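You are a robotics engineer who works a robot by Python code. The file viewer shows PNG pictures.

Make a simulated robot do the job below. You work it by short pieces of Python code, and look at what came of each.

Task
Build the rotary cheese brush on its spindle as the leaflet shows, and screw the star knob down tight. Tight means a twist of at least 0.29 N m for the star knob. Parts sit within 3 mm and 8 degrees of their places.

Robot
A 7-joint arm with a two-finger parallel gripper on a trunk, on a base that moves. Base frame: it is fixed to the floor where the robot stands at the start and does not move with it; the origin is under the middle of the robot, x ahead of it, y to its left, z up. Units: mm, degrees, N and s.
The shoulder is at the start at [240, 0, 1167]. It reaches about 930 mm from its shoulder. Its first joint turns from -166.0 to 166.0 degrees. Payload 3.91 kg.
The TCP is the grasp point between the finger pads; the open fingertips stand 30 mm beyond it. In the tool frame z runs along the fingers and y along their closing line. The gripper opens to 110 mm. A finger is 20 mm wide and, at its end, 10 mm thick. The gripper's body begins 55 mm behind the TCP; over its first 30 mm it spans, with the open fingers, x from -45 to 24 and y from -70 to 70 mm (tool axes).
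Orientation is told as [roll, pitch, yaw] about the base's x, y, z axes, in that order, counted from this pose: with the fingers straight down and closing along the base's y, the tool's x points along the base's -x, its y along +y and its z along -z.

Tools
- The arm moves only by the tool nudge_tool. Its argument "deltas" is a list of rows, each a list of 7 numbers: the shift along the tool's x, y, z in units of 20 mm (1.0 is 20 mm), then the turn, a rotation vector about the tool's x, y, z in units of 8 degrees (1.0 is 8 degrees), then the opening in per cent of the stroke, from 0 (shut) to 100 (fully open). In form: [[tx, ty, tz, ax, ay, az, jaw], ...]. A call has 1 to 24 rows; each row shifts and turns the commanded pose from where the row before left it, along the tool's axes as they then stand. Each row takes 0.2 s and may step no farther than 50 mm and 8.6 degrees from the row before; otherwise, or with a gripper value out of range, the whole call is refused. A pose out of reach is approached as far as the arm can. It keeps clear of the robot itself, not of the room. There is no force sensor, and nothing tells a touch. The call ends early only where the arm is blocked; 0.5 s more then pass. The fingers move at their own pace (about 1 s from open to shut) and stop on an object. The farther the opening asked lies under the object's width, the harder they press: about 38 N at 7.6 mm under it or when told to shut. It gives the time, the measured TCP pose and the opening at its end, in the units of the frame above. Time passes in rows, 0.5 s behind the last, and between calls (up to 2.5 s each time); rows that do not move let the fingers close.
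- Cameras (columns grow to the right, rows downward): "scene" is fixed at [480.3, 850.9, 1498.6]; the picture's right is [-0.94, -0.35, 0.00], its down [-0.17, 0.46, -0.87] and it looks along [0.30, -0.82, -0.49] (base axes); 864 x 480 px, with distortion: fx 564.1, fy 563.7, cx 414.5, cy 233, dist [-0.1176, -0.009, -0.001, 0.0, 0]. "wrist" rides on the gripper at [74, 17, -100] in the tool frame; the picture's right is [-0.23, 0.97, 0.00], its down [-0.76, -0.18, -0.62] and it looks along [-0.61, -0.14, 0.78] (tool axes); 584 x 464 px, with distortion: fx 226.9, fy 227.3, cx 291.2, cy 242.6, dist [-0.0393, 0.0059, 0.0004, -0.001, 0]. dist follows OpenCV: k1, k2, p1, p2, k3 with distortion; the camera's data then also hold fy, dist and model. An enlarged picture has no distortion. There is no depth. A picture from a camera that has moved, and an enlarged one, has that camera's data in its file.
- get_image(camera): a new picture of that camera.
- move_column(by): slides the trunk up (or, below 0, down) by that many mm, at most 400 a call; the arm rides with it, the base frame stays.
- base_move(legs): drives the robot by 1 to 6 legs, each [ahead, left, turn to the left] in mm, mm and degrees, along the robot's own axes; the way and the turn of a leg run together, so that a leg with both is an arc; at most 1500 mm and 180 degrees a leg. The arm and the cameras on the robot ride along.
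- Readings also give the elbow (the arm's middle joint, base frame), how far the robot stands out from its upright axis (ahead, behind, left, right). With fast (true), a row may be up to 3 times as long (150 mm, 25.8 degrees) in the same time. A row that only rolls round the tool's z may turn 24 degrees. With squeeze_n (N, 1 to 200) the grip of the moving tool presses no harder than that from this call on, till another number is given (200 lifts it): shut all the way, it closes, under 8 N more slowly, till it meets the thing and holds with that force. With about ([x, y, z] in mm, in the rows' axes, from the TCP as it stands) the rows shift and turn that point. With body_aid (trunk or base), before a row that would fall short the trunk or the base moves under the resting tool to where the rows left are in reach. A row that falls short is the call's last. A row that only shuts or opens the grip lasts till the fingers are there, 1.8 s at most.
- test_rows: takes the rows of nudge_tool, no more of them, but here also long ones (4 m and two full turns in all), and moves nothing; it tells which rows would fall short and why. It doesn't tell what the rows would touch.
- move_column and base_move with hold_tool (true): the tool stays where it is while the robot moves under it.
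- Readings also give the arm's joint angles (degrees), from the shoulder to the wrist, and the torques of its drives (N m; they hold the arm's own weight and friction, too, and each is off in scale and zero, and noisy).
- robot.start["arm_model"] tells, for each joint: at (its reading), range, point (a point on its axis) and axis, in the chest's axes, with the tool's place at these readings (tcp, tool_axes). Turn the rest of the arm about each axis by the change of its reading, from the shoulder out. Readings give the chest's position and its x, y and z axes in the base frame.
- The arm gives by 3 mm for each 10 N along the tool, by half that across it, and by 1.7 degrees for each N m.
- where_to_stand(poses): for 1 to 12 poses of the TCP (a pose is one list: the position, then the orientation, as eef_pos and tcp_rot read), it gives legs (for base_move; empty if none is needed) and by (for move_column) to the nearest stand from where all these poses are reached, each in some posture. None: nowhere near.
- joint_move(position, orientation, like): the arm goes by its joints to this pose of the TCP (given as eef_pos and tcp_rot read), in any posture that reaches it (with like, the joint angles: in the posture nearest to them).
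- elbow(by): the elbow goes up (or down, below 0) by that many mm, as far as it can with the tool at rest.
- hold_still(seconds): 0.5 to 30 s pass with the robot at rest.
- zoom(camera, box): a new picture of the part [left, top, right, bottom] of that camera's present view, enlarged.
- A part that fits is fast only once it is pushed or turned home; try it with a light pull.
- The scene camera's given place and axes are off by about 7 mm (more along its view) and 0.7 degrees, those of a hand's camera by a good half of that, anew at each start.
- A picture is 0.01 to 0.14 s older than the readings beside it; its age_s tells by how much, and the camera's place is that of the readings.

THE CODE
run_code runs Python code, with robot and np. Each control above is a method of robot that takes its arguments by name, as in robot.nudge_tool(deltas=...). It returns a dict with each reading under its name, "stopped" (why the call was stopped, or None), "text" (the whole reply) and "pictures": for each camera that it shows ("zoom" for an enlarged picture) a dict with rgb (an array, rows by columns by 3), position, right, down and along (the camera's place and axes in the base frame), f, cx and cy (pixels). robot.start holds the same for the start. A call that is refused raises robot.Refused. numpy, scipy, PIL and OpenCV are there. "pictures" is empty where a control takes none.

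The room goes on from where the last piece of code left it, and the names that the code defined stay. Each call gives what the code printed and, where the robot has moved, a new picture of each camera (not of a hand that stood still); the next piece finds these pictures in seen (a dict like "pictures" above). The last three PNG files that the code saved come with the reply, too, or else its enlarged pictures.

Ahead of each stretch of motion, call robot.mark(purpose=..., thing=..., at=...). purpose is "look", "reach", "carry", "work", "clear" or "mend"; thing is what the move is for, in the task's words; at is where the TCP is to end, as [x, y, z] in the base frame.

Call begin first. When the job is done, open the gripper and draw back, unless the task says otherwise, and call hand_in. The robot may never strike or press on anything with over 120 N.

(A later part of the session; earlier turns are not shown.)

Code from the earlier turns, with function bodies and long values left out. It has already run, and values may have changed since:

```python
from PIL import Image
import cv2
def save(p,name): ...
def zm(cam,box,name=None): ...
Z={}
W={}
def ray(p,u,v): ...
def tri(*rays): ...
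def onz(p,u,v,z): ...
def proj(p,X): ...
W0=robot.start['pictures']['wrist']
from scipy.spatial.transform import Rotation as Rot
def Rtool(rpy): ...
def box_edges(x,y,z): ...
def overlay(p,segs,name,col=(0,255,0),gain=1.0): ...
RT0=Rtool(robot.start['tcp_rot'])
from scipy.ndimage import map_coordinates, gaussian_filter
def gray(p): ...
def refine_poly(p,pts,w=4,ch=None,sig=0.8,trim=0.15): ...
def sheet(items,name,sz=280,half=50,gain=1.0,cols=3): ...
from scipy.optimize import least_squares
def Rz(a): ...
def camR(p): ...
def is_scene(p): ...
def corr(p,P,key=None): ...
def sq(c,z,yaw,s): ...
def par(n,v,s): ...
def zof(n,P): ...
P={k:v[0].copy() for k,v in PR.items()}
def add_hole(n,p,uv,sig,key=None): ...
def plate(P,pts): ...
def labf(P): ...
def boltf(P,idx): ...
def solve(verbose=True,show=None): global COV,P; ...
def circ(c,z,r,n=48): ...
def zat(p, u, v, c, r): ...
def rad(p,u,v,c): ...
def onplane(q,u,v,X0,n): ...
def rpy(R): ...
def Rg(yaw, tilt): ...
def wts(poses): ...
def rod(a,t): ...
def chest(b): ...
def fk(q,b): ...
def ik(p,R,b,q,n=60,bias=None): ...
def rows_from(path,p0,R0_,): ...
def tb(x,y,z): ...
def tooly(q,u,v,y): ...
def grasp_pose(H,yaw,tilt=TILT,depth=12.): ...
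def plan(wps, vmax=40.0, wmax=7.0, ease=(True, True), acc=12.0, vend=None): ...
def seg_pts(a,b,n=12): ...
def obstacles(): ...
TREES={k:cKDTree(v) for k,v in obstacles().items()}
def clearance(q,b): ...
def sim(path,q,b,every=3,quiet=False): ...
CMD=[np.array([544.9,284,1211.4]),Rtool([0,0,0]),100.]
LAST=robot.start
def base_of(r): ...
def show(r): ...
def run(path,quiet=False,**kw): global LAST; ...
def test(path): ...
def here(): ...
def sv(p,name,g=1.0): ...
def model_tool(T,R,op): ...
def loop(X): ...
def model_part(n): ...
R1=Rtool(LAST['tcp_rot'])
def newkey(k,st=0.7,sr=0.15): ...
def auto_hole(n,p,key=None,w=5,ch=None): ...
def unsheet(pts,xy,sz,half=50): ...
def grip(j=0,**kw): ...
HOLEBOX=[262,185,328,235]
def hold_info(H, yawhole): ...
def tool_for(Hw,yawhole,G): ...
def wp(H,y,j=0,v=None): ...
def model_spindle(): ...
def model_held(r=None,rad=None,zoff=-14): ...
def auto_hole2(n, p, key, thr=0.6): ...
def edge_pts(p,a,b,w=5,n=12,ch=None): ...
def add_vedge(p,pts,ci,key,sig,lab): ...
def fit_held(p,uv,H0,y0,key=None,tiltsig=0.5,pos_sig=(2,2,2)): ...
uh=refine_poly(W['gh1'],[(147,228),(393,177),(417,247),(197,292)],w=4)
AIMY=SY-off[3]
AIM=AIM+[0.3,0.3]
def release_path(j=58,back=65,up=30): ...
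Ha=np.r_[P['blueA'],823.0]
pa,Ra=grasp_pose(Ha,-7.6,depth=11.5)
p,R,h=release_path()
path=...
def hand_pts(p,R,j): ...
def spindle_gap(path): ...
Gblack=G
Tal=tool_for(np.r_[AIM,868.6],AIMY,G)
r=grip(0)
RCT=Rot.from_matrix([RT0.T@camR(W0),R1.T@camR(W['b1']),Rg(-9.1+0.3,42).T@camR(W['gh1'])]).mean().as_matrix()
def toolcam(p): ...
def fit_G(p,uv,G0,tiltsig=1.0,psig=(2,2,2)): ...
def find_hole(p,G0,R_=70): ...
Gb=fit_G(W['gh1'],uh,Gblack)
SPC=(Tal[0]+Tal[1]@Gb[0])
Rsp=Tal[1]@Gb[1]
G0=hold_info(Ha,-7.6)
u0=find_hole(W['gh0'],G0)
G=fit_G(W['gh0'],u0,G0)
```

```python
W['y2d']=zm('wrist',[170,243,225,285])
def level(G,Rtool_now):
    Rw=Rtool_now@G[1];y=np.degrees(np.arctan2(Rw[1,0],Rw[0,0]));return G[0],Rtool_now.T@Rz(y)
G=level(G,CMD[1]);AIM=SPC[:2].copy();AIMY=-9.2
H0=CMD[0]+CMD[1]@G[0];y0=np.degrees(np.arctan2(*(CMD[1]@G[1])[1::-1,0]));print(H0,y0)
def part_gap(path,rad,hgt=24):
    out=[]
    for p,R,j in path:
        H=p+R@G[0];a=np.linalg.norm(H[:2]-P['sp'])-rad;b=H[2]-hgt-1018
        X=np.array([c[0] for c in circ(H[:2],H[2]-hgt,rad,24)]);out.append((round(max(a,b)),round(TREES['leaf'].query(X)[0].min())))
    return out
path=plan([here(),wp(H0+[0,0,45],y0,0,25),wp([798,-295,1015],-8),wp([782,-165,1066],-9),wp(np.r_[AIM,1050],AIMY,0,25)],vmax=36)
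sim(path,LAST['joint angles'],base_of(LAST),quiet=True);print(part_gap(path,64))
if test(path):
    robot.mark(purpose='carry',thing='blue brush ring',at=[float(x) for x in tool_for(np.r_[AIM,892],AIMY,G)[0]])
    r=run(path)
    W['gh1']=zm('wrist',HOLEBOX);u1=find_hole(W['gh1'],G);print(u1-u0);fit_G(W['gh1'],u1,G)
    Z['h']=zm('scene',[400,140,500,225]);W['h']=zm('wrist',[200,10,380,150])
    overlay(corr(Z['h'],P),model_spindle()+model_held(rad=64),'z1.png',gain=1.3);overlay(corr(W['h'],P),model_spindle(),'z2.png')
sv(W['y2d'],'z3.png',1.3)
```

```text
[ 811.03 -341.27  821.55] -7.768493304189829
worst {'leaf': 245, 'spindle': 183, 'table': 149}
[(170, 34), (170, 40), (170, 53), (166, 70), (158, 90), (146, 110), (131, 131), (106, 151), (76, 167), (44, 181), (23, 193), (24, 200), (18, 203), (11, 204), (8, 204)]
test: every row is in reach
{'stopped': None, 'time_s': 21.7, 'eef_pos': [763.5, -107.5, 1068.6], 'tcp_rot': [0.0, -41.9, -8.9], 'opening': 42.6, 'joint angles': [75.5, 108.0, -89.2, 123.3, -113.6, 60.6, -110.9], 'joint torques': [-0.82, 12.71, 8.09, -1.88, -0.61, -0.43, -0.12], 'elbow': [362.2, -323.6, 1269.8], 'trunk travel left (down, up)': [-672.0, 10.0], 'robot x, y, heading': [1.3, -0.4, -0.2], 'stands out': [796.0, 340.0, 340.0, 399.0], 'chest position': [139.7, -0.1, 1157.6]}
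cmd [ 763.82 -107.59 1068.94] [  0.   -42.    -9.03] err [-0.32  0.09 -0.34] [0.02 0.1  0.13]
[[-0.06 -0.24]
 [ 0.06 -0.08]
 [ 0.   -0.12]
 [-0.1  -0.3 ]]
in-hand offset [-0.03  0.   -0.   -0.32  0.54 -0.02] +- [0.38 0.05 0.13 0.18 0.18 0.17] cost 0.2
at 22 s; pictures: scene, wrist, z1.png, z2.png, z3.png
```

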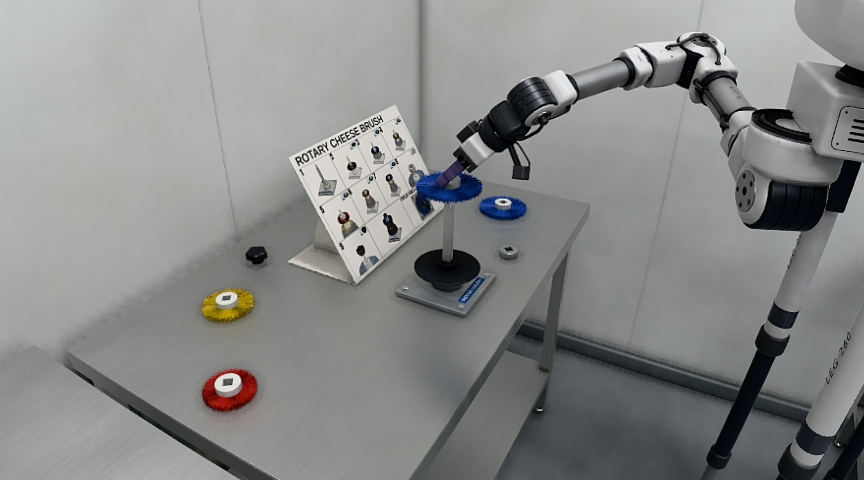

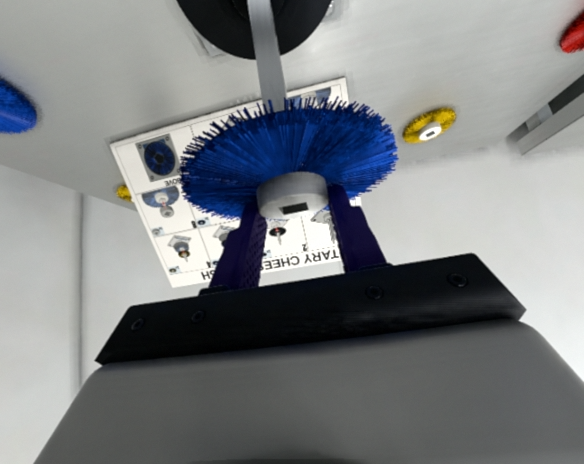

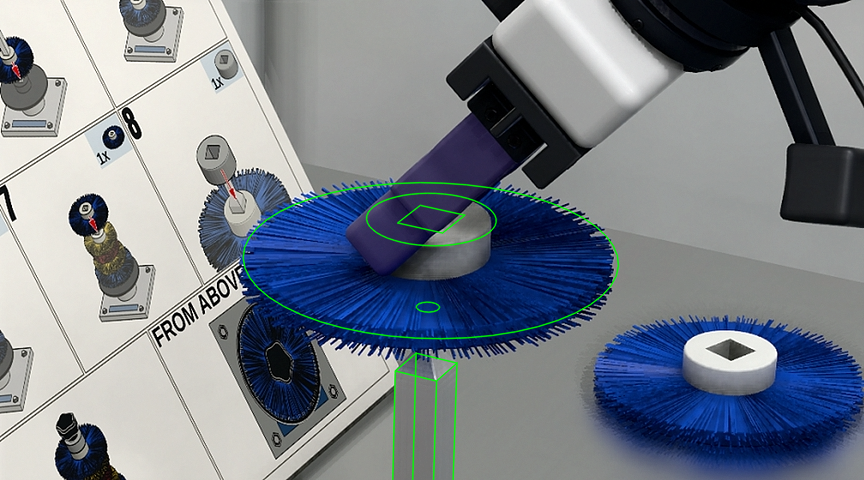

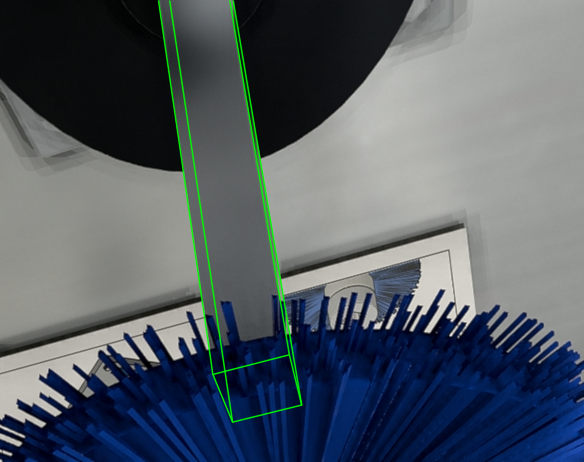

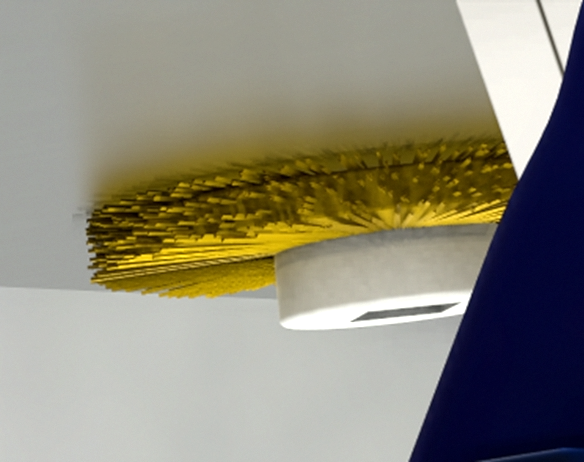

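```python
A=AIM+[-0.7,0]
path=plan([here(),wp(np.r_[A,1040],AIMY,0,12),wp(np.r_[A,1008],AIMY,0,10),wp(np.r_[A,905],AIMY,0,26),wp(np.r_[A,892.2],AIMY,0,8)])
r=run(path)
W['gh3']=zm('wrist',HOLEBOX);Z['h']=zm('scene',[395,195,515,305],'z1.png')
Image.fromarray(np.clip(np.hstack([W['gh1']['rgb'],W['gh3']['rgb']])*1.,0,255).astype(np.uint8)).save('z3.png')
```

```text
{'stopped': None, 'time_s': 24.4, 'eef_pos': [763.1, -107.2, 910.6], 'tcp_rot': [0.1, -42.0, -8.8], 'opening': 42.6, 'joint angles': [71.6, 93.1, -108.6, 122.1, -141.0, 57.1, -100.6], 'joint torques': [0.06, 13.29, 7.03, 0.81, -0.51, -0.17, -0.03], 'elbow': [382.8, -333.2, 1175.4], 'trunk travel left (down, up)': [-681.0, 2.0], 'robot x, y, heading': [1.3, -0.4, -0.2], 'stands out': [794.0, 340.0, 340.0, 403.0], 'chest position': [140.6, 1.0, 1166.7]}
cmd [ 763.12 -107.59  911.14] [  0.   -42.    -9.03] err [-0.02  0.39 -0.54] [ 0.07 -0.01  0.3 ]
at 24 s; pictures: scene, wrist, z1.png, z3.png
```

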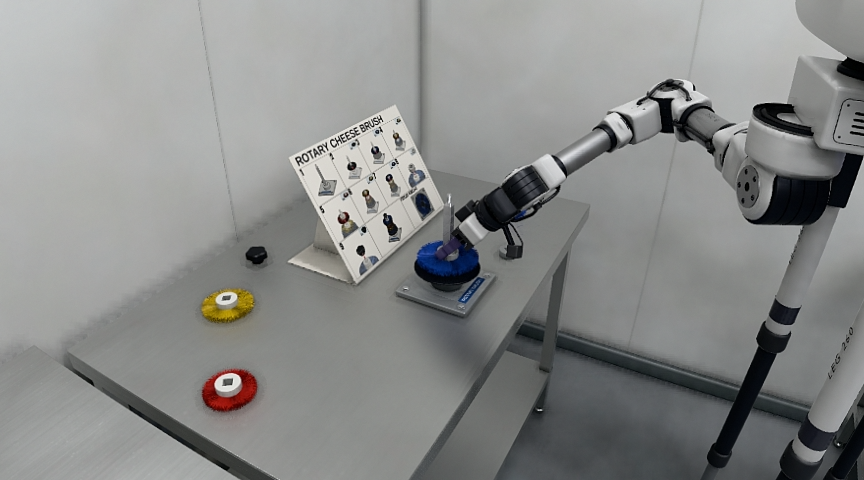

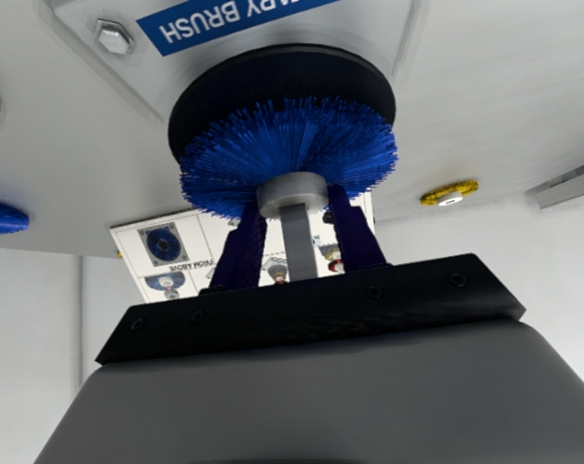

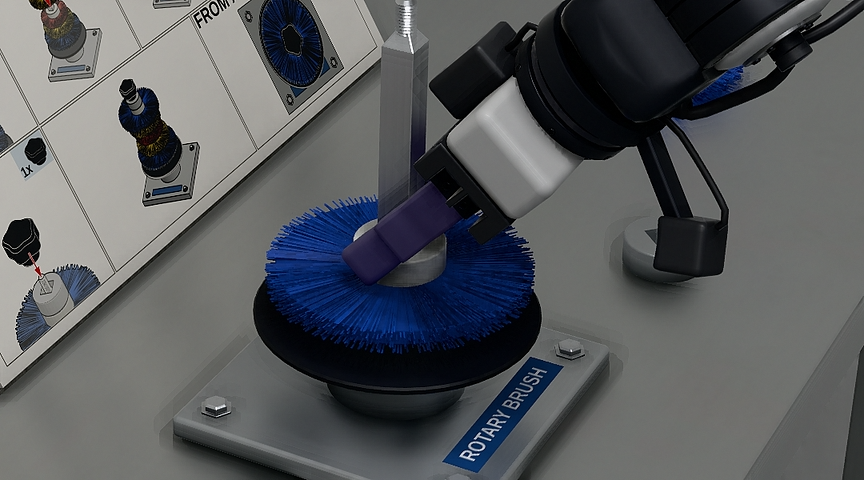

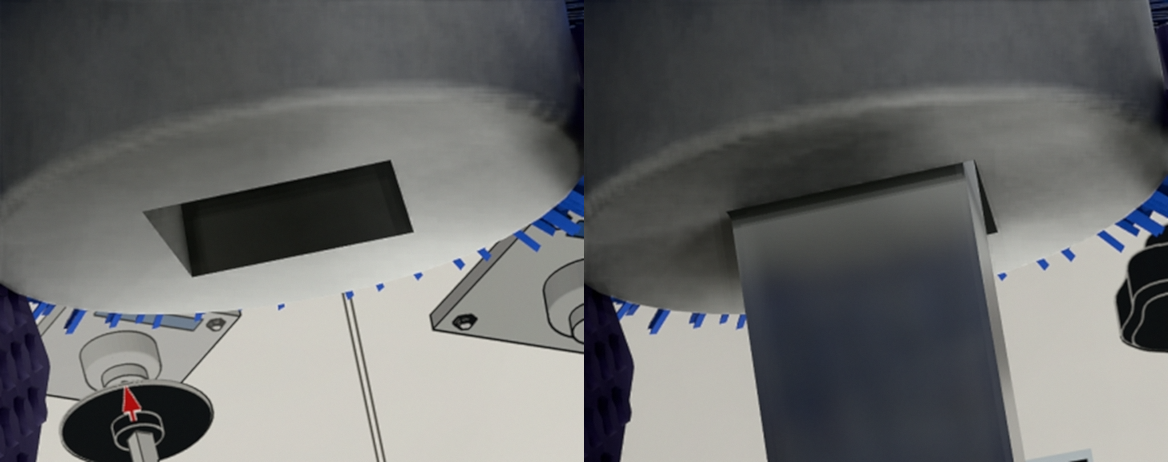

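```python
W['y2e']=zm('wrist',[95,235,140,272])
q1=corr(W['y2v'],P,'k2');q2=corr(W['y2d'],P);q0=corr(W['y2'],P,'k0')
hy=refine_poly(W['y2d'],[(349,322),(366,310),(459,303),(443,315)],w=2.5)
sheet([(W['y2d'],hy)],'z1.png',cols=1,sz=700)
def f(x):
    c=x[:2]
    r=[rad(q1,376,290,c)-22,rad(q2,275,275,c)-22,(rad(q1,208,235,c)-x[2])/1.5,(rad(q2,88,250,c)-x[2])/1.5,(rad(q0,213,205,c)-x[2])/2]
    X=sq(c,822.6,x[3],16.94);g=proj(q2,X)
    d=np.linalg.norm(g[:,None]-hy[None],axis=2);k=[np.argmin(np.linalg.norm(g-g.mean(0)+hy.mean(0)-u,axis=1)) for u in hy]
    e=g[k]-hy;m=e.mean(0)
    return np.r_[r,(e-m).ravel()/1.5,m/8]
for y in (-60,-40,-20,0,20):
    s=least_squares(f,[1045,-595,52,y]);print(s.x,s.cost,np.sqrt(np.diag(np.linalg.inv(s.jac.T@s.jac))))
```

```text
[1063.13 -596.75   52.39  -50.16] 0.6867851740454692 [2.67 2.65 1.21 0.9 ]
[1063.13 -596.75   52.39  -50.16] 0.6867851740456099 [2.67 2.65 1.21 0.9 ]
[1065.46 -599.02   52.82  -23.47] 60.346920907528016 [2.68 2.66 1.21 0.91]
[1065.46 -599.02   52.82  -23.47] 60.3469209075593 [2.68 2.66 1.21 0.91]
[1063.13 -596.75   52.39   39.84] 0.6867851740455182 [2.67 2.65 1.21 0.9 ]
at 24 s; pictures: z1.png
```

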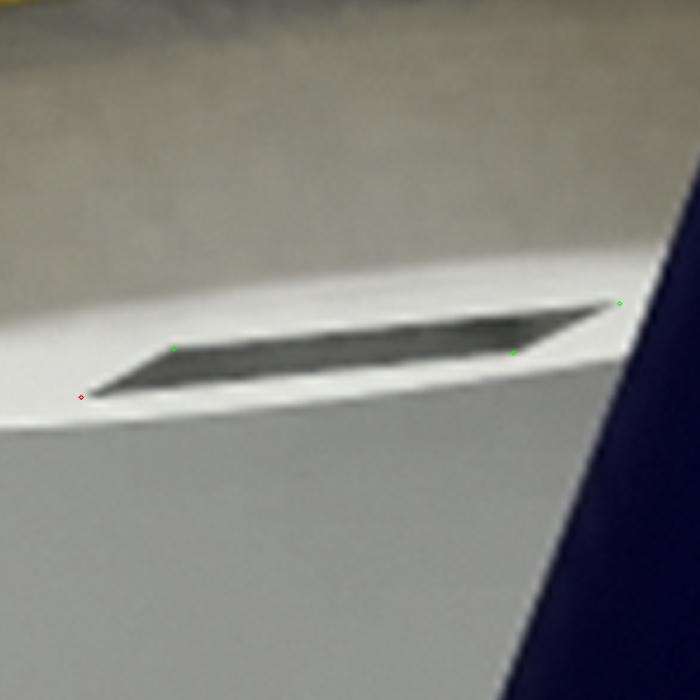

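```python
par('yel2',(1063.1,-596.8),3);P['yel2']=np.array([1063.1,-596.8]);par('yel2_y',-50.2,3);P['yel2_y']=np.array([-50.2])
def hand_gap(path,tree='leaf'): return [round(TREES[tree].query(hand_pts(p,R,j))[0].min()) for p,R,j in path]
p,R,h=release_path()
pm,Rm=grasp_pose([715,-270,965],-10)
path1=plan([(p,R,58),(p-h*25+[0,0,14],R,58,20),(p-h*62+[0,-10,35],R,58),(pm,Rm,58)],vmax=36)
q=sim(path1,LAST['joint angles'],base_of(LAST),quiet=True);print(spindle_gap(path1))
BR_=(100,-300,0,0);sh=np.array([100,-300,0])
print('ride',hand_gap([(pm+sh*s,Rm,58) for s in np.linspace(0,1,6)]),spindle_gap([(pm+sh*s,Rm,58) for s in np.linspace(0,1,6)]))
Hy=np.r_[P['yel2'],823.];py,Ry=grasp_pose(Hy,-10,depth=11.5)
path2=plan([(pm+sh,Rm,58),(py+[-70,10,85],Ry,58),(py+[-12,2,45],Ry,58),(py,Ry,58)],vmax=36)
q=sim(path2,q,BR_);print(hand_gap(path2))
ps,Rs=grasp_pose(np.r_[AIM,1050],31)
path3=plan([(py,Ry,0),(py+[-10,0,50],Ry,0),(grasp_pose([860,-520,990],0)+(0,)),(grasp_pose([790,-250,1070],22)+(0,)),(ps,Rs,0),(ps-[0,0,134],Rs,0)])
q=sim(path3,q,BR_);print(hand_gap(path3))
```

```text
worst {'leaf': 349, 'spindle': 110, 'table': 216}
[26, 35, 42, 48, 40, 48, 73, 98, 115, 122]
ride [245, 219, 193, 166, 144, 144] [122, 177, 223, 275, 331, 388]
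0 True [ 810.43 -568.36  981.07] q [  93.47  106.18 -105.24  120.9  -120.42   38.29 -122.64] elb [ 352.9  -649.72 1259.07] {'leaf': 298, 'spindle': 451, 'table': 281}
3 True [ 888.38 -574.83  963.23] q [  81.47  102.8  -107.8   106.71 -117.58   37.6  -125.92] elb [ 425.63 -644.54 1236.88] {'leaf': 228, 'spindle': 451, 'table': 264}
6 True [ 980.67 -584.61  925.48] q [  67.28   96.71 -110.96   85.68 -111.81   34.6  -134.47] elb [ 509.04 -618.42 1197.17] {'leaf': 151, 'spindle': 460, 'table': 226}
9 True [1046.87 -593.9   864.52] q [  55.18   87.8  -112.34   63.24 -104.28   30.35 -147.39] elb [ 571.91 -576.26 1140.44] {'leaf': 119, 'spindle': 465, 'table': 165}
11 True [1050.65 -594.6   840.49] q [  53.57   85.23 -112.88   59.67 -104.25   28.72 -148.86] elb [ 578.51 -568.43 1124.04] {'leaf': 120, 'spindle': 461, 'table': 141}
worst {'leaf': 119, 'spindle': 450, 'table': 141}
[138, 124, 104, 86, 79, 74, 62, 61, 59, 64, 68, 71]
0 True [1049.79 -594.6   849.13] q [  54.08   86.12 -112.67   60.81 -104.16   29.31 -148.48] elb [ 576.51 -571.05 1129.74] {'leaf': 120, 'spindle': 462, 'table': 150}
3 True [1008.92 -588.96  925.76] q [  63.11   95.7  -111.06   78.19 -105.81   33.58 -141.45] elb [ 531.96 -605.7  1190.81] {'leaf': 139, 'spindle': 471, 'table': 226}
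6 True [ 907.99 -556.49  975.64] q [  78.46  104.84 -108.08  104.23 -110.59   34.38 -133.37] elb [ 443.02 -636.99 1249.26] {'leaf': 214, 'spindle': 445, 'table': 276}
9 True [ 829.93 -489.94 1025.57] q [  88.88  112.61 -101.18  123.2  -108.04   34.21 -132.51] elb [ 381.11 -634.19 1299.77] {'leaf': 290, 'spindle': 402, 'table': 326}
12 True [ 799.55 -384.26 1066.09] q [  87.33  117.52  -92.53  133.64 -104.94   36.78 -128.25] elb [ 390.1  -617.96 1332.62] {'leaf': 339, 'spindle': 335, 'table': 366}
15 True [ 780.48 -270.38 1086.57] q [  76.81  120.31  -86.91  138.53 -105.29   40.88 -119.33] elb [ 444.96 -593.6  1350.98] {'leaf': 377, 'spindle': 268, 'table': 368}
18 True [ 767.72 -153.96 1079.38] q [  57.56  120.87  -89.01  137.97 -110.97   46.01 -107.51] elb [ 535.3  -541.59 1352.89] {'leaf': 397, 'spindle': 204, 'table': 368}
21 True [ 764.51 -116.39  990.64] q [  44.86  111.33 -103.85  137.27 -131.87   50.48  -96.04] elb [ 604.01 -514.41 1290.75] {'leaf': 359, 'spindle': 127, 'table': 291}
24 True [ 764.51 -116.39  932.99] q [  42.3   103.61 -111.72  135.62 -143.24   52.66  -93.34] elb [ 623.1  -513.29 1239.71] {'leaf': 331, 'spindle': 105, 'table': 233}
worst {'leaf': 120, 'spindle': 105, 'table': 150}
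[68, 63, 62, 62, 62, 81, 92, 99, 115, 131, 147, 164, 182, 198, 213, 226, 236, 244, 251, 255, 235, 216, 200, 191, 187]
at 24 s; pictures: none, as the robot has not moved
```

```python
robot.mark(purpose='clear',thing='blue brush ring',at=[float(x) for x in pm])
r=grip(58,quiet=True);print(r['opening'])
if test(path1):
    r=run(path1)
    robot.mark(purpose='reach',thing='yellow brush ring',at=[float(x) for x in py])
    before=LAST
    r=robot.base_move(legs=[[100,-300,0]]);print(r['text']);LAST=r
```

```text
63.4
test: every row is in reach
{'stopped': None, 'time_s': 27.5, 'eef_pos': [701.3, -267.5, 981.3], 'tcp_rot': [-0.1, -42.1, -9.9], 'opening': 63.4, 'joint angles': [95.0, 105.7, -104.8, 122.3, -120.9, 38.6, -123.1], 'joint torques': [-0.46, 13.45, 7.74, -0.66, -0.45, -0.39, -0.1], 'elbow': [245.8, -353.4, 1257.8], 'trunk travel left (down, up)': [-681.0, 2.0], 'robot x, y, heading': [1.3, -0.4, -0.2], 'stands out': [736.0, 340.0, 340.0, 421.0], 'chest position': [139.4, 0.6, 1168.8]}
cmd [ 702.55 -267.8   981.99] [  0. -42. -10.] err [-1.25  0.3  -0.69] [-0.09 -0.09  0.03]
time_s: 30.5
eef_pos: [801.0, -569.4, 981.5]
tcp_rot: [-0.1, -42.1, -9.9]
opening: 63.4
joint angles: [94.9, 105.7, -104.8, 122.2, -120.9, 38.6, -123.0]
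joint torques: [-0.48, 12.69, 7.48, -0.33, -0.47, -0.32, -0.01]
elbow: [342.9, -653.0, 1257.2]
trunk travel left (down, up): [-683.0, -1.0]
robot x, y, heading: [101.1, -305.1, -0.1]
stands out: [736.0, 340.0, 340.0, 421.0]
chest position: [238.6, -301.4, 1169.2]
chest axes: [[1.0, 0.0, 0.0002], [0.0, 1.0, -0.0004], [-0.0002, 0.0004, 1.0]]
at 31 s; pictures: scene, wrist
```

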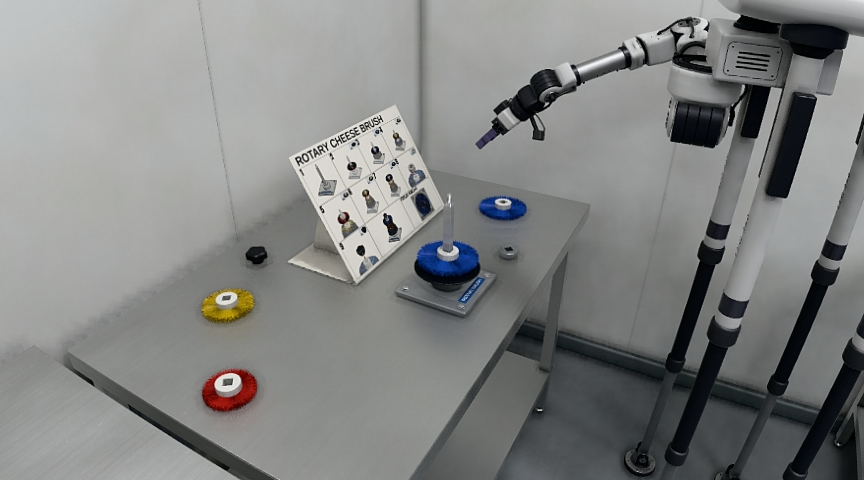

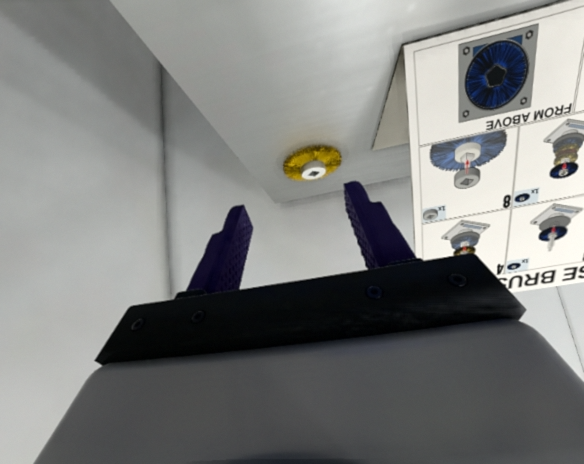

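```python
def resync(before,after,dh=None):
    b0_,b1_=before,after
    if dh is None: dh=0.5*((b1_['robot x, y, heading'][2]-b0_['robot x, y, heading'][2])+np.degrees(Rot.from_matrix(Rtool(b1_['tcp_rot'])@Rtool(b0_['tcp_rot']).T).as_rotvec()[2]))
    Rh=Rz(dh);ks=['eef_pos','chest position','elbow']
    t=np.mean([np.array(b1_[k])-Rh@np.array(b0_[k]) for k in ks[:2]],0)
    CMD[0]=Rh@CMD[0]+t;CMD[1]=Rh@CMD[1];print('resync',dh,t,CMD[0],np.array(after['eef_pos'])-CMD[0])
resync(before,LAST)
newkey('k3');W['y3']=zm('wrist',[285,145,340,190]);u=auto_hole2('yel2',W['y3'],'k3');add_hole('yel2',W['y3'],u,1.2,'k3')
sheet([(W['y3'],u)],'z1.png',cols=1,sz=400,half=120)
solve(show=['yel2','yel2_y','zr','k3_t'])
Z['st']=zm('scene',[405,215,495,300]);overlay(corr(Z['st'],P),model_spindle()+circ(P['sp'],P['zsh'][0]+42,22)+circ(P['sp'],P['zsh'][0]+4,69),'z2.png',gain=1.3)
```

```text
resync 0.05 [  99.33 -302.32    0.3 ] [ 802.12 -569.51  982.29] [-1.12  0.11 -0.79]
zr [822.53] +- [0.94]
yel2 [1061.45, -597.83] +- [2.12, 1.44]
yel2_y [-49.37] +- [0.66]
k3_t [0.09, 0.06, 0.17] +- [0.69, 0.69, 0.66]
cost 23.04489678454575 [('black', 0.2), ('red', 0.1), ('yel', 0.2), ('blueA', 0.2), ('blueB', 0.1), ('collar', 0.1), ('black', 0.5), ('blueA', 0.5), ('blueB', 0.2), ('collar', 0.6), ('label', 0.2), ('label', 0.3), ('bolts', 0.6), ('bolts', 2.4), ('shaftfoot', 1.3), ('shafttop', 1.3), ('studtop', 0.7), ('tipL', 3.1), ('tipR', 3.2), ('wtipL', 4.9), ('black', 0.3), ('red', 0.3), ('yel', 0.3), ('bolt', 0.8), ('pad1', 0.5), ('blueA', 0.4), ('yel', 0.2), ('bolt', 3.7), ('bolt', 1.2), ('yel2', 0.1)]
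at 31 s; pictures: z1.png, z2.png
```

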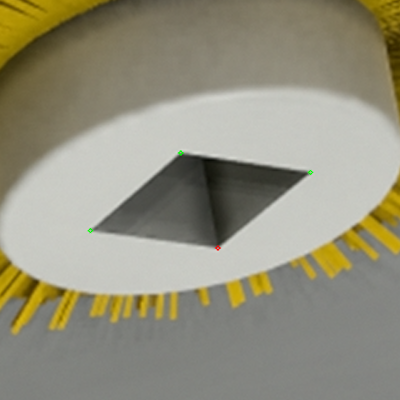

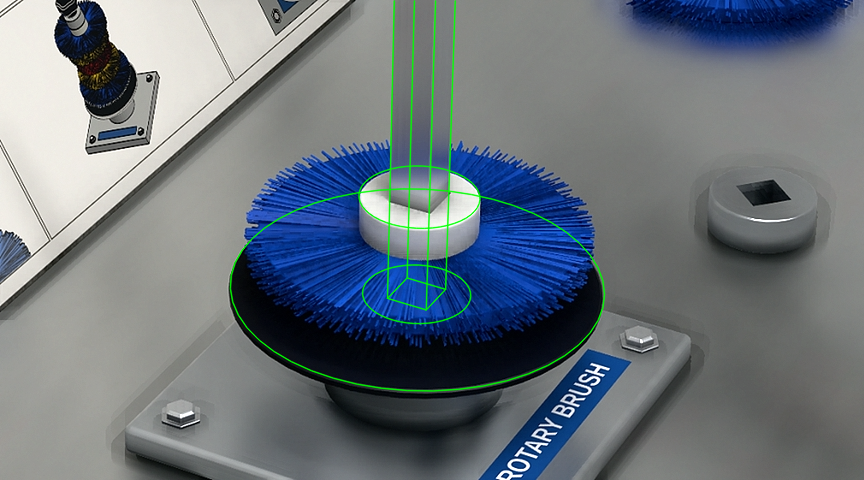

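```python
Hy=np.r_[P['yel2'],823.];py,Ry=grasp_pose(Hy,-10,depth=11.5)
path2=plan([here(),(py+[-70,8,85],Ry,58),(py+[-10,1,38],Ry,58,28),(py+[0,0,10],Ry,58,18),(py,Ry,58,9)],vmax=36)
sim(path2,LAST['joint angles'],base_of(LAST),quiet=True);print(hand_gap(path2))
if test(path2):
    r=run(path2)
    G0=hold_info(Hy,P['yel2_y'][0]);W['gh0']=zm('wrist',[255,180,335,240]);u0=find_hole(W['gh0'],G0);G=fit_G(W['gh0'],u0,G0)
    sheet([(W['gh0'],u0)],'z1.png',cols=1,sz=400)
```

```text
worst {'leaf': 121, 'spindle': 452, 'table': 141}
[139, 124, 104, 87, 81, 72, 65, 64, 62, 63, 67, 69, 71]
test: every row is in reach
{'stopped': None, 'time_s': 33.4, 'eef_pos': [1048.4, -596.6, 841.9], 'tcp_rot': [0.1, -42.2, -9.7], 'opening': 63.4, 'joint angles': [53.9, 85.3, -112.9, 60.2, -104.6, 28.6, -148.7], 'joint torques': [0.53, 18.4, 5.4, -0.87, 0.0, -0.33, -0.06], 'elbow': [576.4, -573.4, 1125.4], 'trunk travel left (down, up)': [-683.0, -1.0], 'robot x, y, heading': [101.2, -305.4, -0.1], 'stands out': [983.0, 340.0, 340.0, 346.0], 'chest position': [239.8, -303.2, 1167.8]}
cmd [1049.   -595.63  840.49] [  0. -42. -10.] err [-0.6  -0.97  1.41] [ 0.04 -0.21  0.37]
in-hand offset [-1.74  0.47 -1.41 -0.12  0.07 -0.21] +- [0.38 0.26 0.16 0.21 0.21 0.2 ] cost 0.7
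at 33 s; pictures: scene, wrist, z1.png
```

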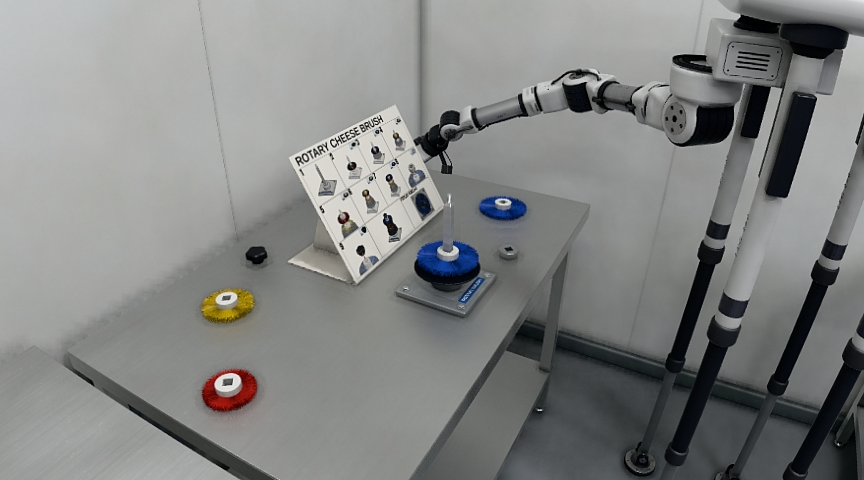

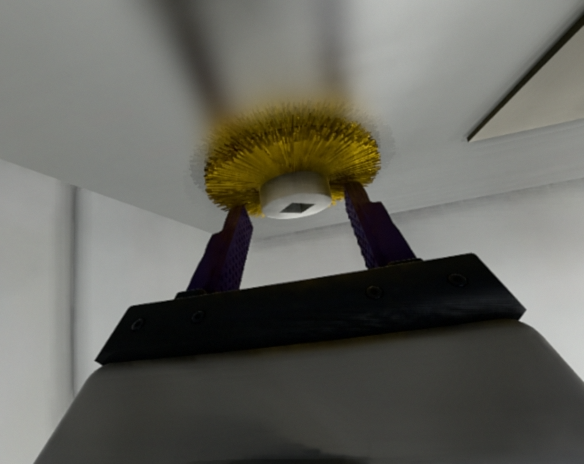

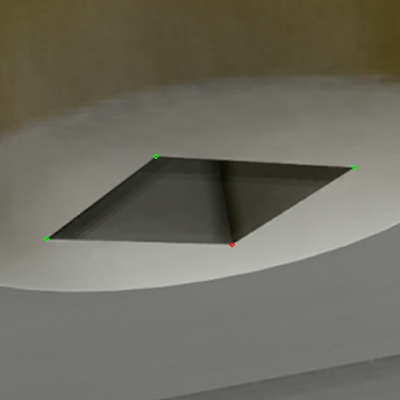

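```python
HB=[255,180,335,240]
def measure_held(G0):
    p=zm('wrist',HB);u=find_hole(p,G0);return p,u,fit_G(p,u,G0)
def held_pose():
    Rw=CMD[1]@G[1];return CMD[0]+CMD[1]@G[0],np.degrees(np.arctan2(Rw[1,0],Rw[0,0]))
r=grip(0)
assert 40<r['opening']<45
W['gh0'],u0,G=measure_held(G0);G=level(G,CMD[1]);H0,y0=held_pose();print(H0,y0)
A=AIM+[-0.5,0]
path=plan([here(),wp(H0+[-4,0,40],y0,0,25),wp([975,-590,945],y0+2),wp([850,-500,1010],y0+14),wp([785,-250,1070],y0+33),wp([775,-150,1064],AIMY-1),wp(np.r_[A,1050],AIMY,0,22)],vmax=40)
print(len(path));sim(path,LAST['joint angles'],base_of(LAST),quiet=True);print(part_gap(path,53),hand_gap(path))
def hover_check(rad):
    global u1
    W['gh1'],u1,_=measure_held(G);print('slip px',np.abs(u1-u0).max())
    Z['h']=zm('scene',[410,150,490,215]);W['h']=zm('wrist',[200,10,380,150])
    overlay(corr(Z['h'],P),model_spindle()+model_held(rad=rad),'z1.png',gain=1.3);overlay(corr(W['h'],P),model_spindle(),'z2.png')
if test(path):
    robot.mark(purpose='carry',thing='yellow brush ring',at=[float(x) for x in tool_for(np.r_[AIM,916],AIMY,G)[0]])
    r=run(path);hover_check(52)
```

```text
{'stopped': None, 'time_s': 34.7, 'eef_pos': [1048.1, -596.5, 842.0], 'tcp_rot': [-0.3, -42.4, -9.7], 'opening': 42.8, 'joint angles': [53.9, 85.3, -113.0, 60.3, -105.0, 28.5, -148.2], 'joint torques': [-0.45, 17.12, 5.09, -0.69, 0.11, -0.15, -0.17], 'elbow': [576.4, -573.4, 1125.4], 'trunk travel left (down, up)': [-683.0, -1.0], 'robot x, y, heading': [101.2, -305.4, -0.1], 'stands out': [981.0, 340.0, 340.0, 346.0], 'chest position': [239.5, -303.1, 1167.8]}
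cmd [1049.   -595.63  840.49] [  0. -42. -10.] err [-0.9  -0.87  1.51] [-0.29 -0.36  0.1 ]
in-hand offset [-0.36 -0.74 -1.44 -0.22  0.26  0.28] +- [0.39 0.25 0.16 0.22 0.22 0.2 ] cost 0.4
[1060.66 -598.04  821.56] -49.09120654941507
22
worst {'leaf': 121, 'spindle': 183, 'table': 150}
[(512, 157), (511, 148), (507, 134), (494, 110), (478, 90), (460, 76), (435, 67), (406, 66), (374, 73), (340, 86), (303, 101), (265, 122), (226, 142), (187, 159), (147, 175), (107, 188), (66, 199), (26, 209), (23, 214), (19, 215), (11, 215), (8, 214)] [69, 64, 62, 65, 69, 87, 104, 103, 113, 130, 146, 164, 183, 201, 216, 229, 241, 250, 255, 256, 255, 255]
test: every row is in reach
{'stopped': None, 'time_s': 39.5, 'eef_pos': [762.0, -116.9, 1067.8], 'tcp_rot': [-0.2, -42.1, 30.1], 'opening': 42.8, 'joint angles': [48.9, 108.8, -87.8, 136.9, -116.3, 59.3, -107.4], 'joint torques': [-0.35, 10.86, 7.34, -1.43, -0.67, -0.3, -0.12], 'elbow': [587.3, -534.4, 1287.6], 'trunk travel left (down, up)': [-683.0, -1.0], 'robot x, y, heading': [101.2, -305.4, -0.1], 'stands out': [702.0, 340.0, 340.0, 340.0], 'chest position': [238.2, -302.1, 1169.9]}
cmd [ 764.37 -115.51 1068.93] [  0.   -42.    29.89] err [-2.37 -1.39 -1.13] [-0.08 -0.16  0.07]
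in-hand offset [ 0.09  0.06 -0.04 -0.24  0.3   0.05] +- [0.39 0.25 0.16 0.22 0.22 0.2 ] cost 0.1
slip px 0.18181624278744835
at 40 s; pictures: scene, wrist, z1.png, z2.png
```

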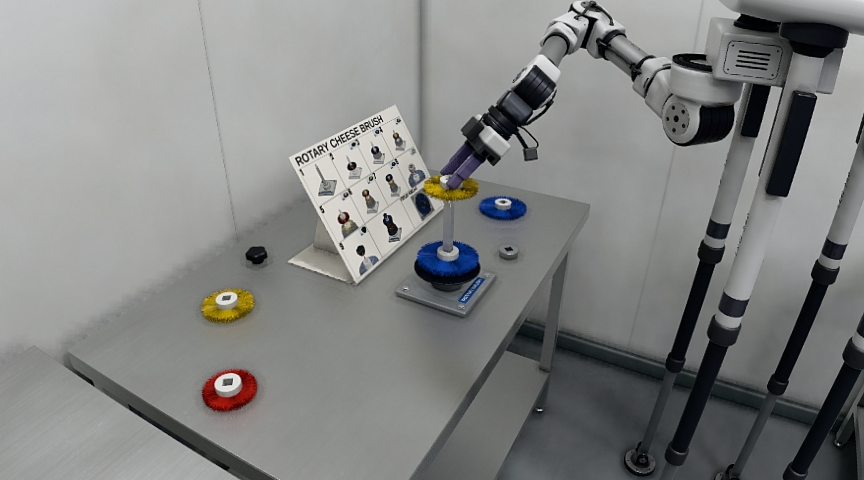

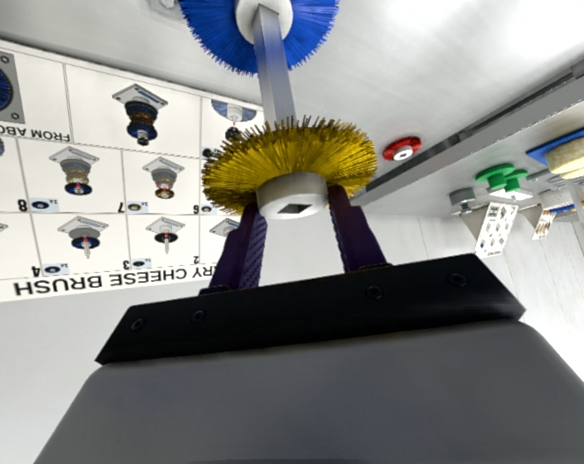

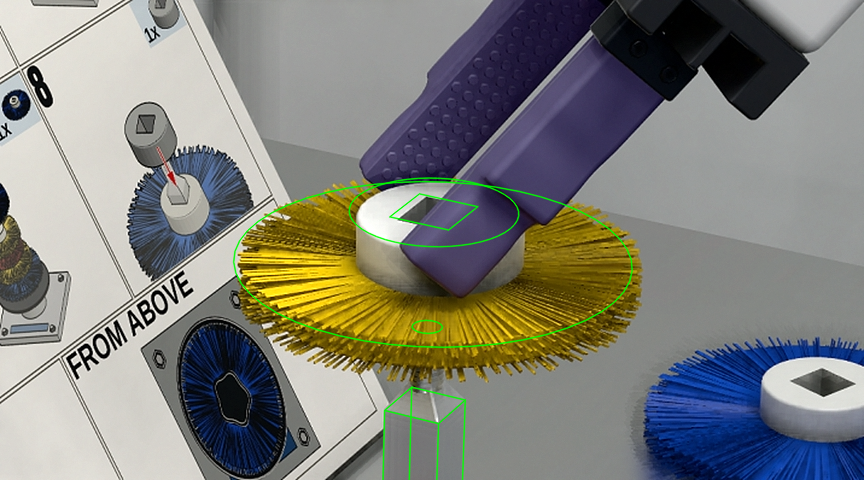

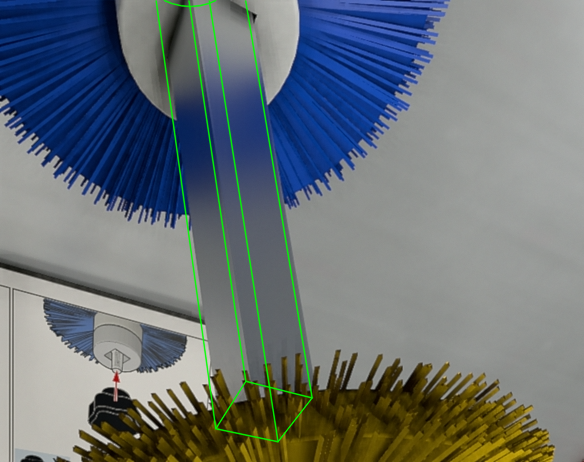

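```python
def cmdcam(p,e=np.zeros(3),dr=np.zeros(3)):
    q=toolcam(p);R=Rot.from_rotvec(np.radians(dr)).as_matrix()@CMD[1]
    q['position']=CMD[0]+e+R@q['position']
    for k in ('right','down','along'):q[k]=R@q[k]
    return q
def shaft_edges(p,z0,z1,n=5):
    q=corr(p,P);L=[proj(q,np.array([sq(P['sp'],z,-9.05,15.9)[i] for z in (z0,z1)])) for i in range(4)]
    o=np.argsort([l[:,0].mean() for l in L]);out=[]
    for i in (o[0],o[-1]):
        pts=edge_pts(p,*L[i],w=8,n=n);out.append((i,pts))
    return out
def offset_fit(edges,pw,ps,hub_uv):
    H,_=held_pose();qs=corr(ps,P)
    rd=np.array(LAST['eef_pos'])-CMD[0]
    def res(x):
        e=x[:3];q=cmdcam(pw,e,x[3:]);r=[]
        for i,pts in edges:
            a,b=proj(q,np.array([sq(P['sp'],z,-9.05,15.9)[i] for z in (860,990)]));t=(b-a)/np.linalg.norm(b-a);r+=list((pts-a)@np.array([-t[1],t[0]])/2)
        r+=[(rad(qs,u,v,(H+e)[:2])-22.05)/0.35 for u,v in hub_uv]
        return np.r_[r,(e-rd)/1.0,x[3:]/0.2]
    s=least_squares(res,np.r_[rd,0,0,0],loss='soft_l1');print('tool error',s.x,'reading',rd,'res',s.fun)
    d=(H+s.x[:3])[:2]-P['sp'];print('part minus spindle',d);return d
ed=shaft_edges(W['h'],925,975);print(ed)
d=offset_fit(ed,W['h'],Z['h'],[(356,240),(525,250)])
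```

```text
[(np.int64(3), array([[179.98, 174.3 ],
       [188.52, 219.29],
       [196.32, 264.38],
       [191.24, 311.26],
       [209.19, 354.93]])), (np.int64(1), array([[270.56, 136.91],
       [280.54, 182.92],
       [288.05, 229.34],
       [296.05, 275.68],
       [303.81, 322.06]]))]
tool error [-1.76 -1.32 -1.13  0.05 -0.03  0.01] reading [-2.37 -1.39 -1.13] res [ 1.33  0.33 -0.29  5.59 -0.15  0.2  -0.78 -0.51 -0.49 -0.35 -0.    0.02  0.61  0.07 -0.    0.23 -0.16  0.05]
part minus spindle [-2.73 -1.18]
at 40 s; pictures: none, as the robot has not moved
```

```python
def lower(A,zend,z0=1040,zs=1008):
    w=[here(),wp(np.r_[A,z0],AIMY,0,10)]
    if zend<zs-20: w+=[wp(np.r_[A,zs],AIMY,0,10),wp(np.r_[A,zend+12],AIMY,0,26)]
    w+=[wp(np.r_[A,zend],AIMY,0,8)]
    r=run(plan(w))
    W['gh3']=zm('wrist',HB);Z['h']=zm('scene',[395,175,515,295],'z1.png')
    Image.fromarray(np.hstack([W['gh1']['rgb'],W['gh3']['rgb']]).astype(np.uint8)).save('z3.png');return r
A=A+[2.4,1.1]
r=lower(A,916.6,z0=1043)
```

```text
{'stopped': None, 'time_s': 42.0, 'eef_pos': [765.9, -114.7, 934.9], 'tcp_rot': [-0.2, -42.1, 30.2], 'opening': 42.8, 'joint angles': [43.9, 95.9, -107.8, 135.2, -142.2, 59.1, -99.9], 'joint torques': [-1.03, 12.69, 7.47, 0.46, -0.61, -0.31, -0.13], 'elbow': [620.4, -528.6, 1197.0], 'trunk travel left (down, up)': [-683.0, -1.0], 'robot x, y, heading': [101.2, -305.4, -0.1], 'stands out': [706.0, 340.0, 340.0, 340.0], 'chest position': [238.2, -302.2, 1169.9]}
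cmd [ 766.77 -114.41  935.53] [  0.   -42.    29.89] err [-0.87 -0.29 -0.63] [-0.08 -0.16  0.17]
at 42 s; pictures: scene, wrist, z1.png, z3.png
```

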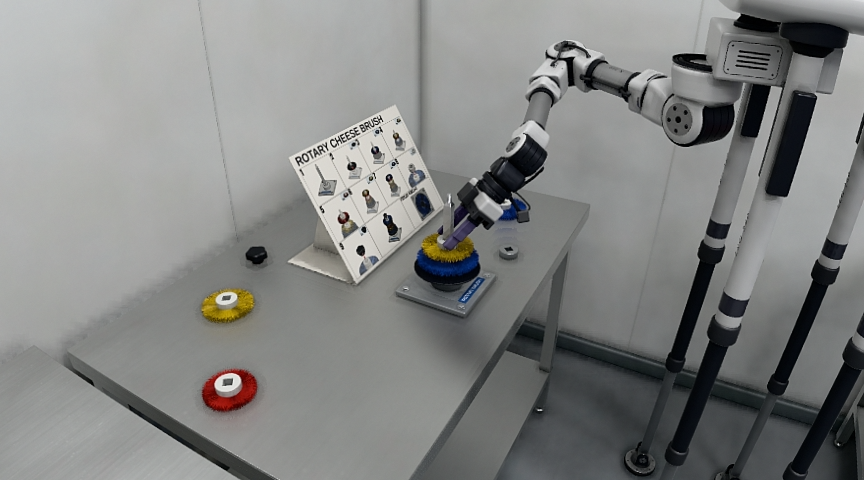

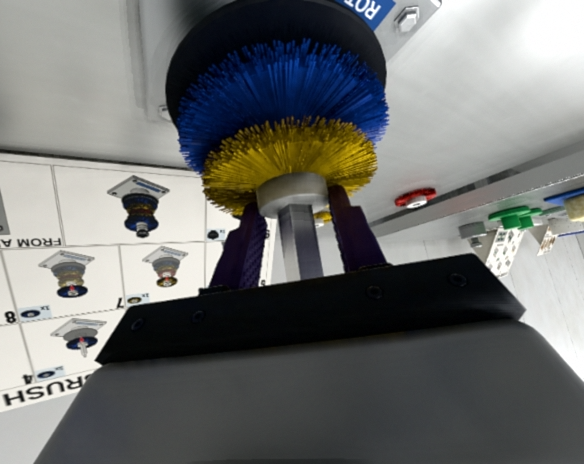

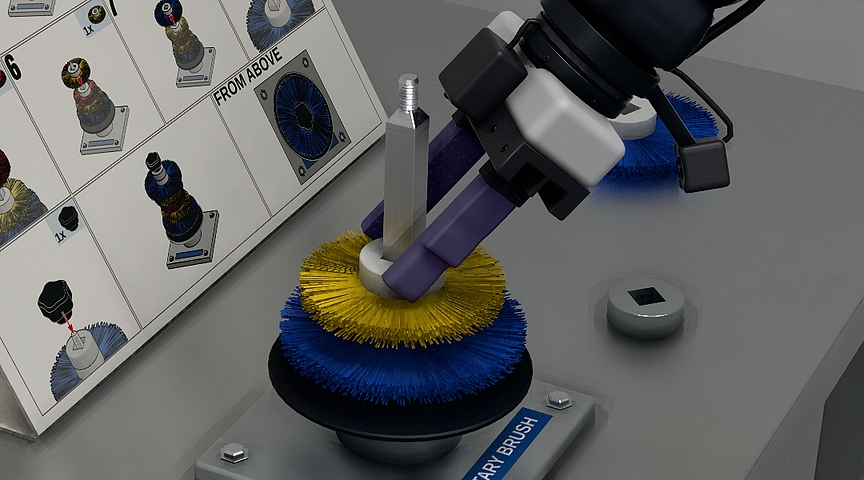

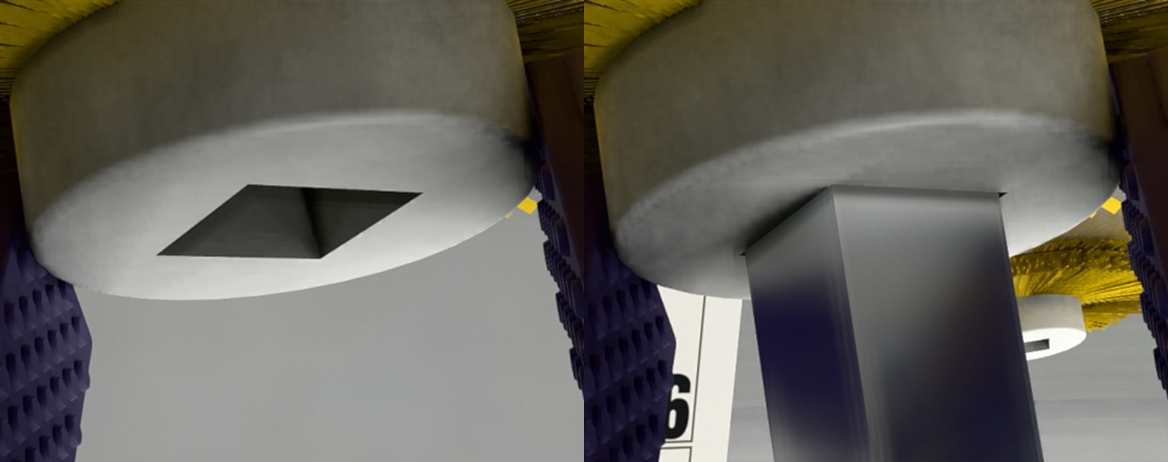

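```python
qw=corr(W0,P,'k0');print('other table',onz(qw,410,172,800),onz(qw,580,163,800),onz(qw,352,122,10))
BLs=(290,240,0,0)
def lowpose(H,yaw,tilt=42.,depth=11.5):
    return grasp_pose(H,yaw,tilt,depth)
p,R,h=release_path()
pm,Rm=grasp_pose([712,-175,1072],20)
path1=plan([(p,R,58),(p-h*25+[0,0,16],R,58,20),(p-h*60+[0,0,55],R,58),(pm,Rm,58)],vmax=36)
q=sim(path1,LAST['joint angles'],base_of(LAST),quiet=True);print(spindle_gap(path1),len(path1))
sh=np.array([190,542,0]);print('ride',hand_gap([(pm+sh*s,Rm,58) for s in np.linspace(0,1,6)]),hand_gap([(pm+sh*s,Rm,58) for s in np.linspace(0,1,12)],'spindle'))
seq=[('ride',(pm+sh,Rm)),('red',lowpose([*P['red'],823],15)),('up',lowpose([900,150,1060],0)),('sp',lowpose([*AIM,1050],-25)),('spd',lowpose([*AIM,940],-25)),('back',lowpose([740,0,980],-15)),
('yel',lowpose([*P['yel'],823],0)),('up',lowpose([900,50,1060],-20)),('sp',lowpose([*AIM,1050],-36)),('spd',lowpose([*AIM,964],-36)),('back',lowpose([690,-150,1040],-50)),
('blueB',lowpose([*P['blueB'],823],-65)),('up',lowpose([750,-300,1060],-50)),('sp',lowpose([*AIM,1050],-43)),('spd',lowpose([*AIM,988],-43)),('back',lowpose([680,-150,1040],-60)),
('collar',lowpose([*P['collar'],816],-80)),('up',lowpose([700,-230,1060],-60)),('sp',lowpose([*AIM,1040],-37)),('back',lowpose([900,50,1040],-37,30)),('knob',lowpose([1214,-53,830],-45,25)),('back',lowpose([900,50,1060],-37,25)),('sp',lowpose([*AIM,1050],-30,25)),('vert',lowpose([*AIM,1050],0,0))]
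for (n0,a),(n,b) in zip(seq[:-1],seq[1:]):
    print(n,end=' ');q=sim(plan([(*a,0),(*b,0)]),q,BLs,quiet=True);x,Rx,pts,_=fk(q,BLs);print('    q',q.round(0),'elb',pts[3].round(0),'err',np.linalg.norm(x-b[0]).round(1))
```

```text
other table [725.29 523.04 800.  ] [786.58 921.75 800.  ] [771.1  549.27  10.  ]
worst {'leaf': 337, 'spindle': 109, 'table': 240}
[23, 34, 39, 51, 60, 78, 999, 999, 999] 9
ride [296, 280, 265, 284, 341, 421] [87, 73, 45, 57, 100, 139, 177, 221, 268, 315, 363, 411]
red worst {'leaf': 287, 'spindle': 145, 'table': 141}
    q [  54.   89. -119.  126. -156.   54.  -95.] elb [ 765.  -34. 1142.] err 0.0
up worst {'leaf': 291, 'spindle': 148, 'table': 147}
    q [ 105.  124.  -81.  147. -110.   41. -108.] elb [ 486.  -55. 1373.] err 41.7
sp worst {'leaf': 371, 'spindle': 182, 'table': 368}
    q [ 142.  121.  -90.  140.  -96.   29. -141.] elb [ 310.   20. 1352.] err 0.0
spd worst {'leaf': 361, 'spindle': 111, 'table': 258}
    q [ 135.  105. -108.  140. -128.   34. -128.] elb [ 307.  -32. 1250.] err 0.0
back worst {'leaf': 367, 'spindle': 117, 'table': 261}
    q [ 150.  117. -100.  147. -121.   25. -134.] elb [ 268.   47. 1325.] err 104.3
yel worst {'leaf': 171, 'spindle': 88, 'table': 141}
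    q [  62.   81. -108.   96. -136.   43. -124.] elb [ 724.  -58. 1102.] err 0.0
up worst {'leaf': 176, 'spindle': 95, 'table': 146}
    q [ 107.  102.  -80.  146. -114.   67. -110.] elb [ 463. -106. 1249.] err 0.0
sp worst {'leaf': 358, 'spindle': 182, 'table': 368}
    q [ 137.   97.  -82.  143. -111.   60. -129.] elb [ 293.  -28. 1218.] err 0.0
spd worst {'leaf': 367, 'spindle': 121, 'table': 282}
    q [ 136.   90.  -97.  144. -129.   58. -126.] elb [ 294.  -34. 1162.] err 0.0
back worst {'leaf': 374, 'spindle': 127, 'table': 287}
    q [ 150.   97.  -83.  145. -113.   60. -126.] elb [ 238.   31. 1214.] err 0.0
blueB worst {'leaf': 235, 'spindle': 162, 'table': 141}
    q [ 108.   78. -100.   62. -119.   38. -145.] elb [ 456. -105. 1086.] err 0.0
up worst {'leaf': 239, 'spindle': 207, 'table': 147}
    q [ 132.   99.  -86.  115. -107.   56. -139.] elb [ 319.  -48. 1224.] err 0.0
sp worst {'leaf': 396, 'spindle': 174, 'table': 368}
    q [ 135.  100.  -82.  144. -114.   63. -117.] elb [ 306.  -35. 1237.] err 0.0
spd worst {'leaf': 374, 'spindle': 135, 'table': 306}
    q [ 134.   95.  -94.  145. -128.   62. -114.] elb [ 308.  -44. 1197.] err 0.0
back worst {'leaf': 380, 'spindle': 140, 'table': 310}
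    q [ 148.  100.  -84.  147. -118.   66. -112.] elb [ 247.   24. 1232.] err 0.0
collar worst {'leaf': 300, 'spindle': 124, 'table': 134}
    q [ 132.   79. -112.  117. -154.   66.  -96.] elb [ 319.  -42. 1083.] err 0.0
up worst {'leaf': 304, 'spindle': 124, 'table': 141}
    q [ 142.  102.  -84.  132. -113.   61. -119.] elb [ 276.   -5. 1247.] err 0.0
sp worst {'leaf': 405, 'spindle': 174, 'table': 358}
    q [ 137.  101.  -85.  144. -113.   57. -125.] elb [ 295.  -26. 1237.] err 0.0
back worst {'leaf': 332, 'spindle': 174, 'table': 359}
    q [  96.  110.  -83.  139. -103.   76.  -94.] elb [ 527.  -99. 1293.] err 0.0
knob worst {'leaf': 77, 'spindle': 148, 'table': 172}
    q [  47.   85. -105.   54. -108.   61. -119.] elb [ 800.    3. 1127.] err 0.0
back worst {'leaf': 79, 'spindle': 149, 'table': 177}
    q [ 96. 111. -80. 135. -93.  77. -99.] elb [ 528.  -95. 1304.] err 0.0
sp worst {'leaf': 333, 'spindle': 185, 'table': 368}
    q [ 129.  100.  -79.  132.  -90.   71. -143.] elb [ 336.  -57. 1237.] err 0.0
vert worst {'leaf': 348, 'spindle': 185, 'table': 346}
    q [ 110.   85.  -70.  116.  -86.  110. -172.] elb [ 437. -109. 1146.] err 0.0
at 42 s; pictures: none, as the robot has not moved
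```

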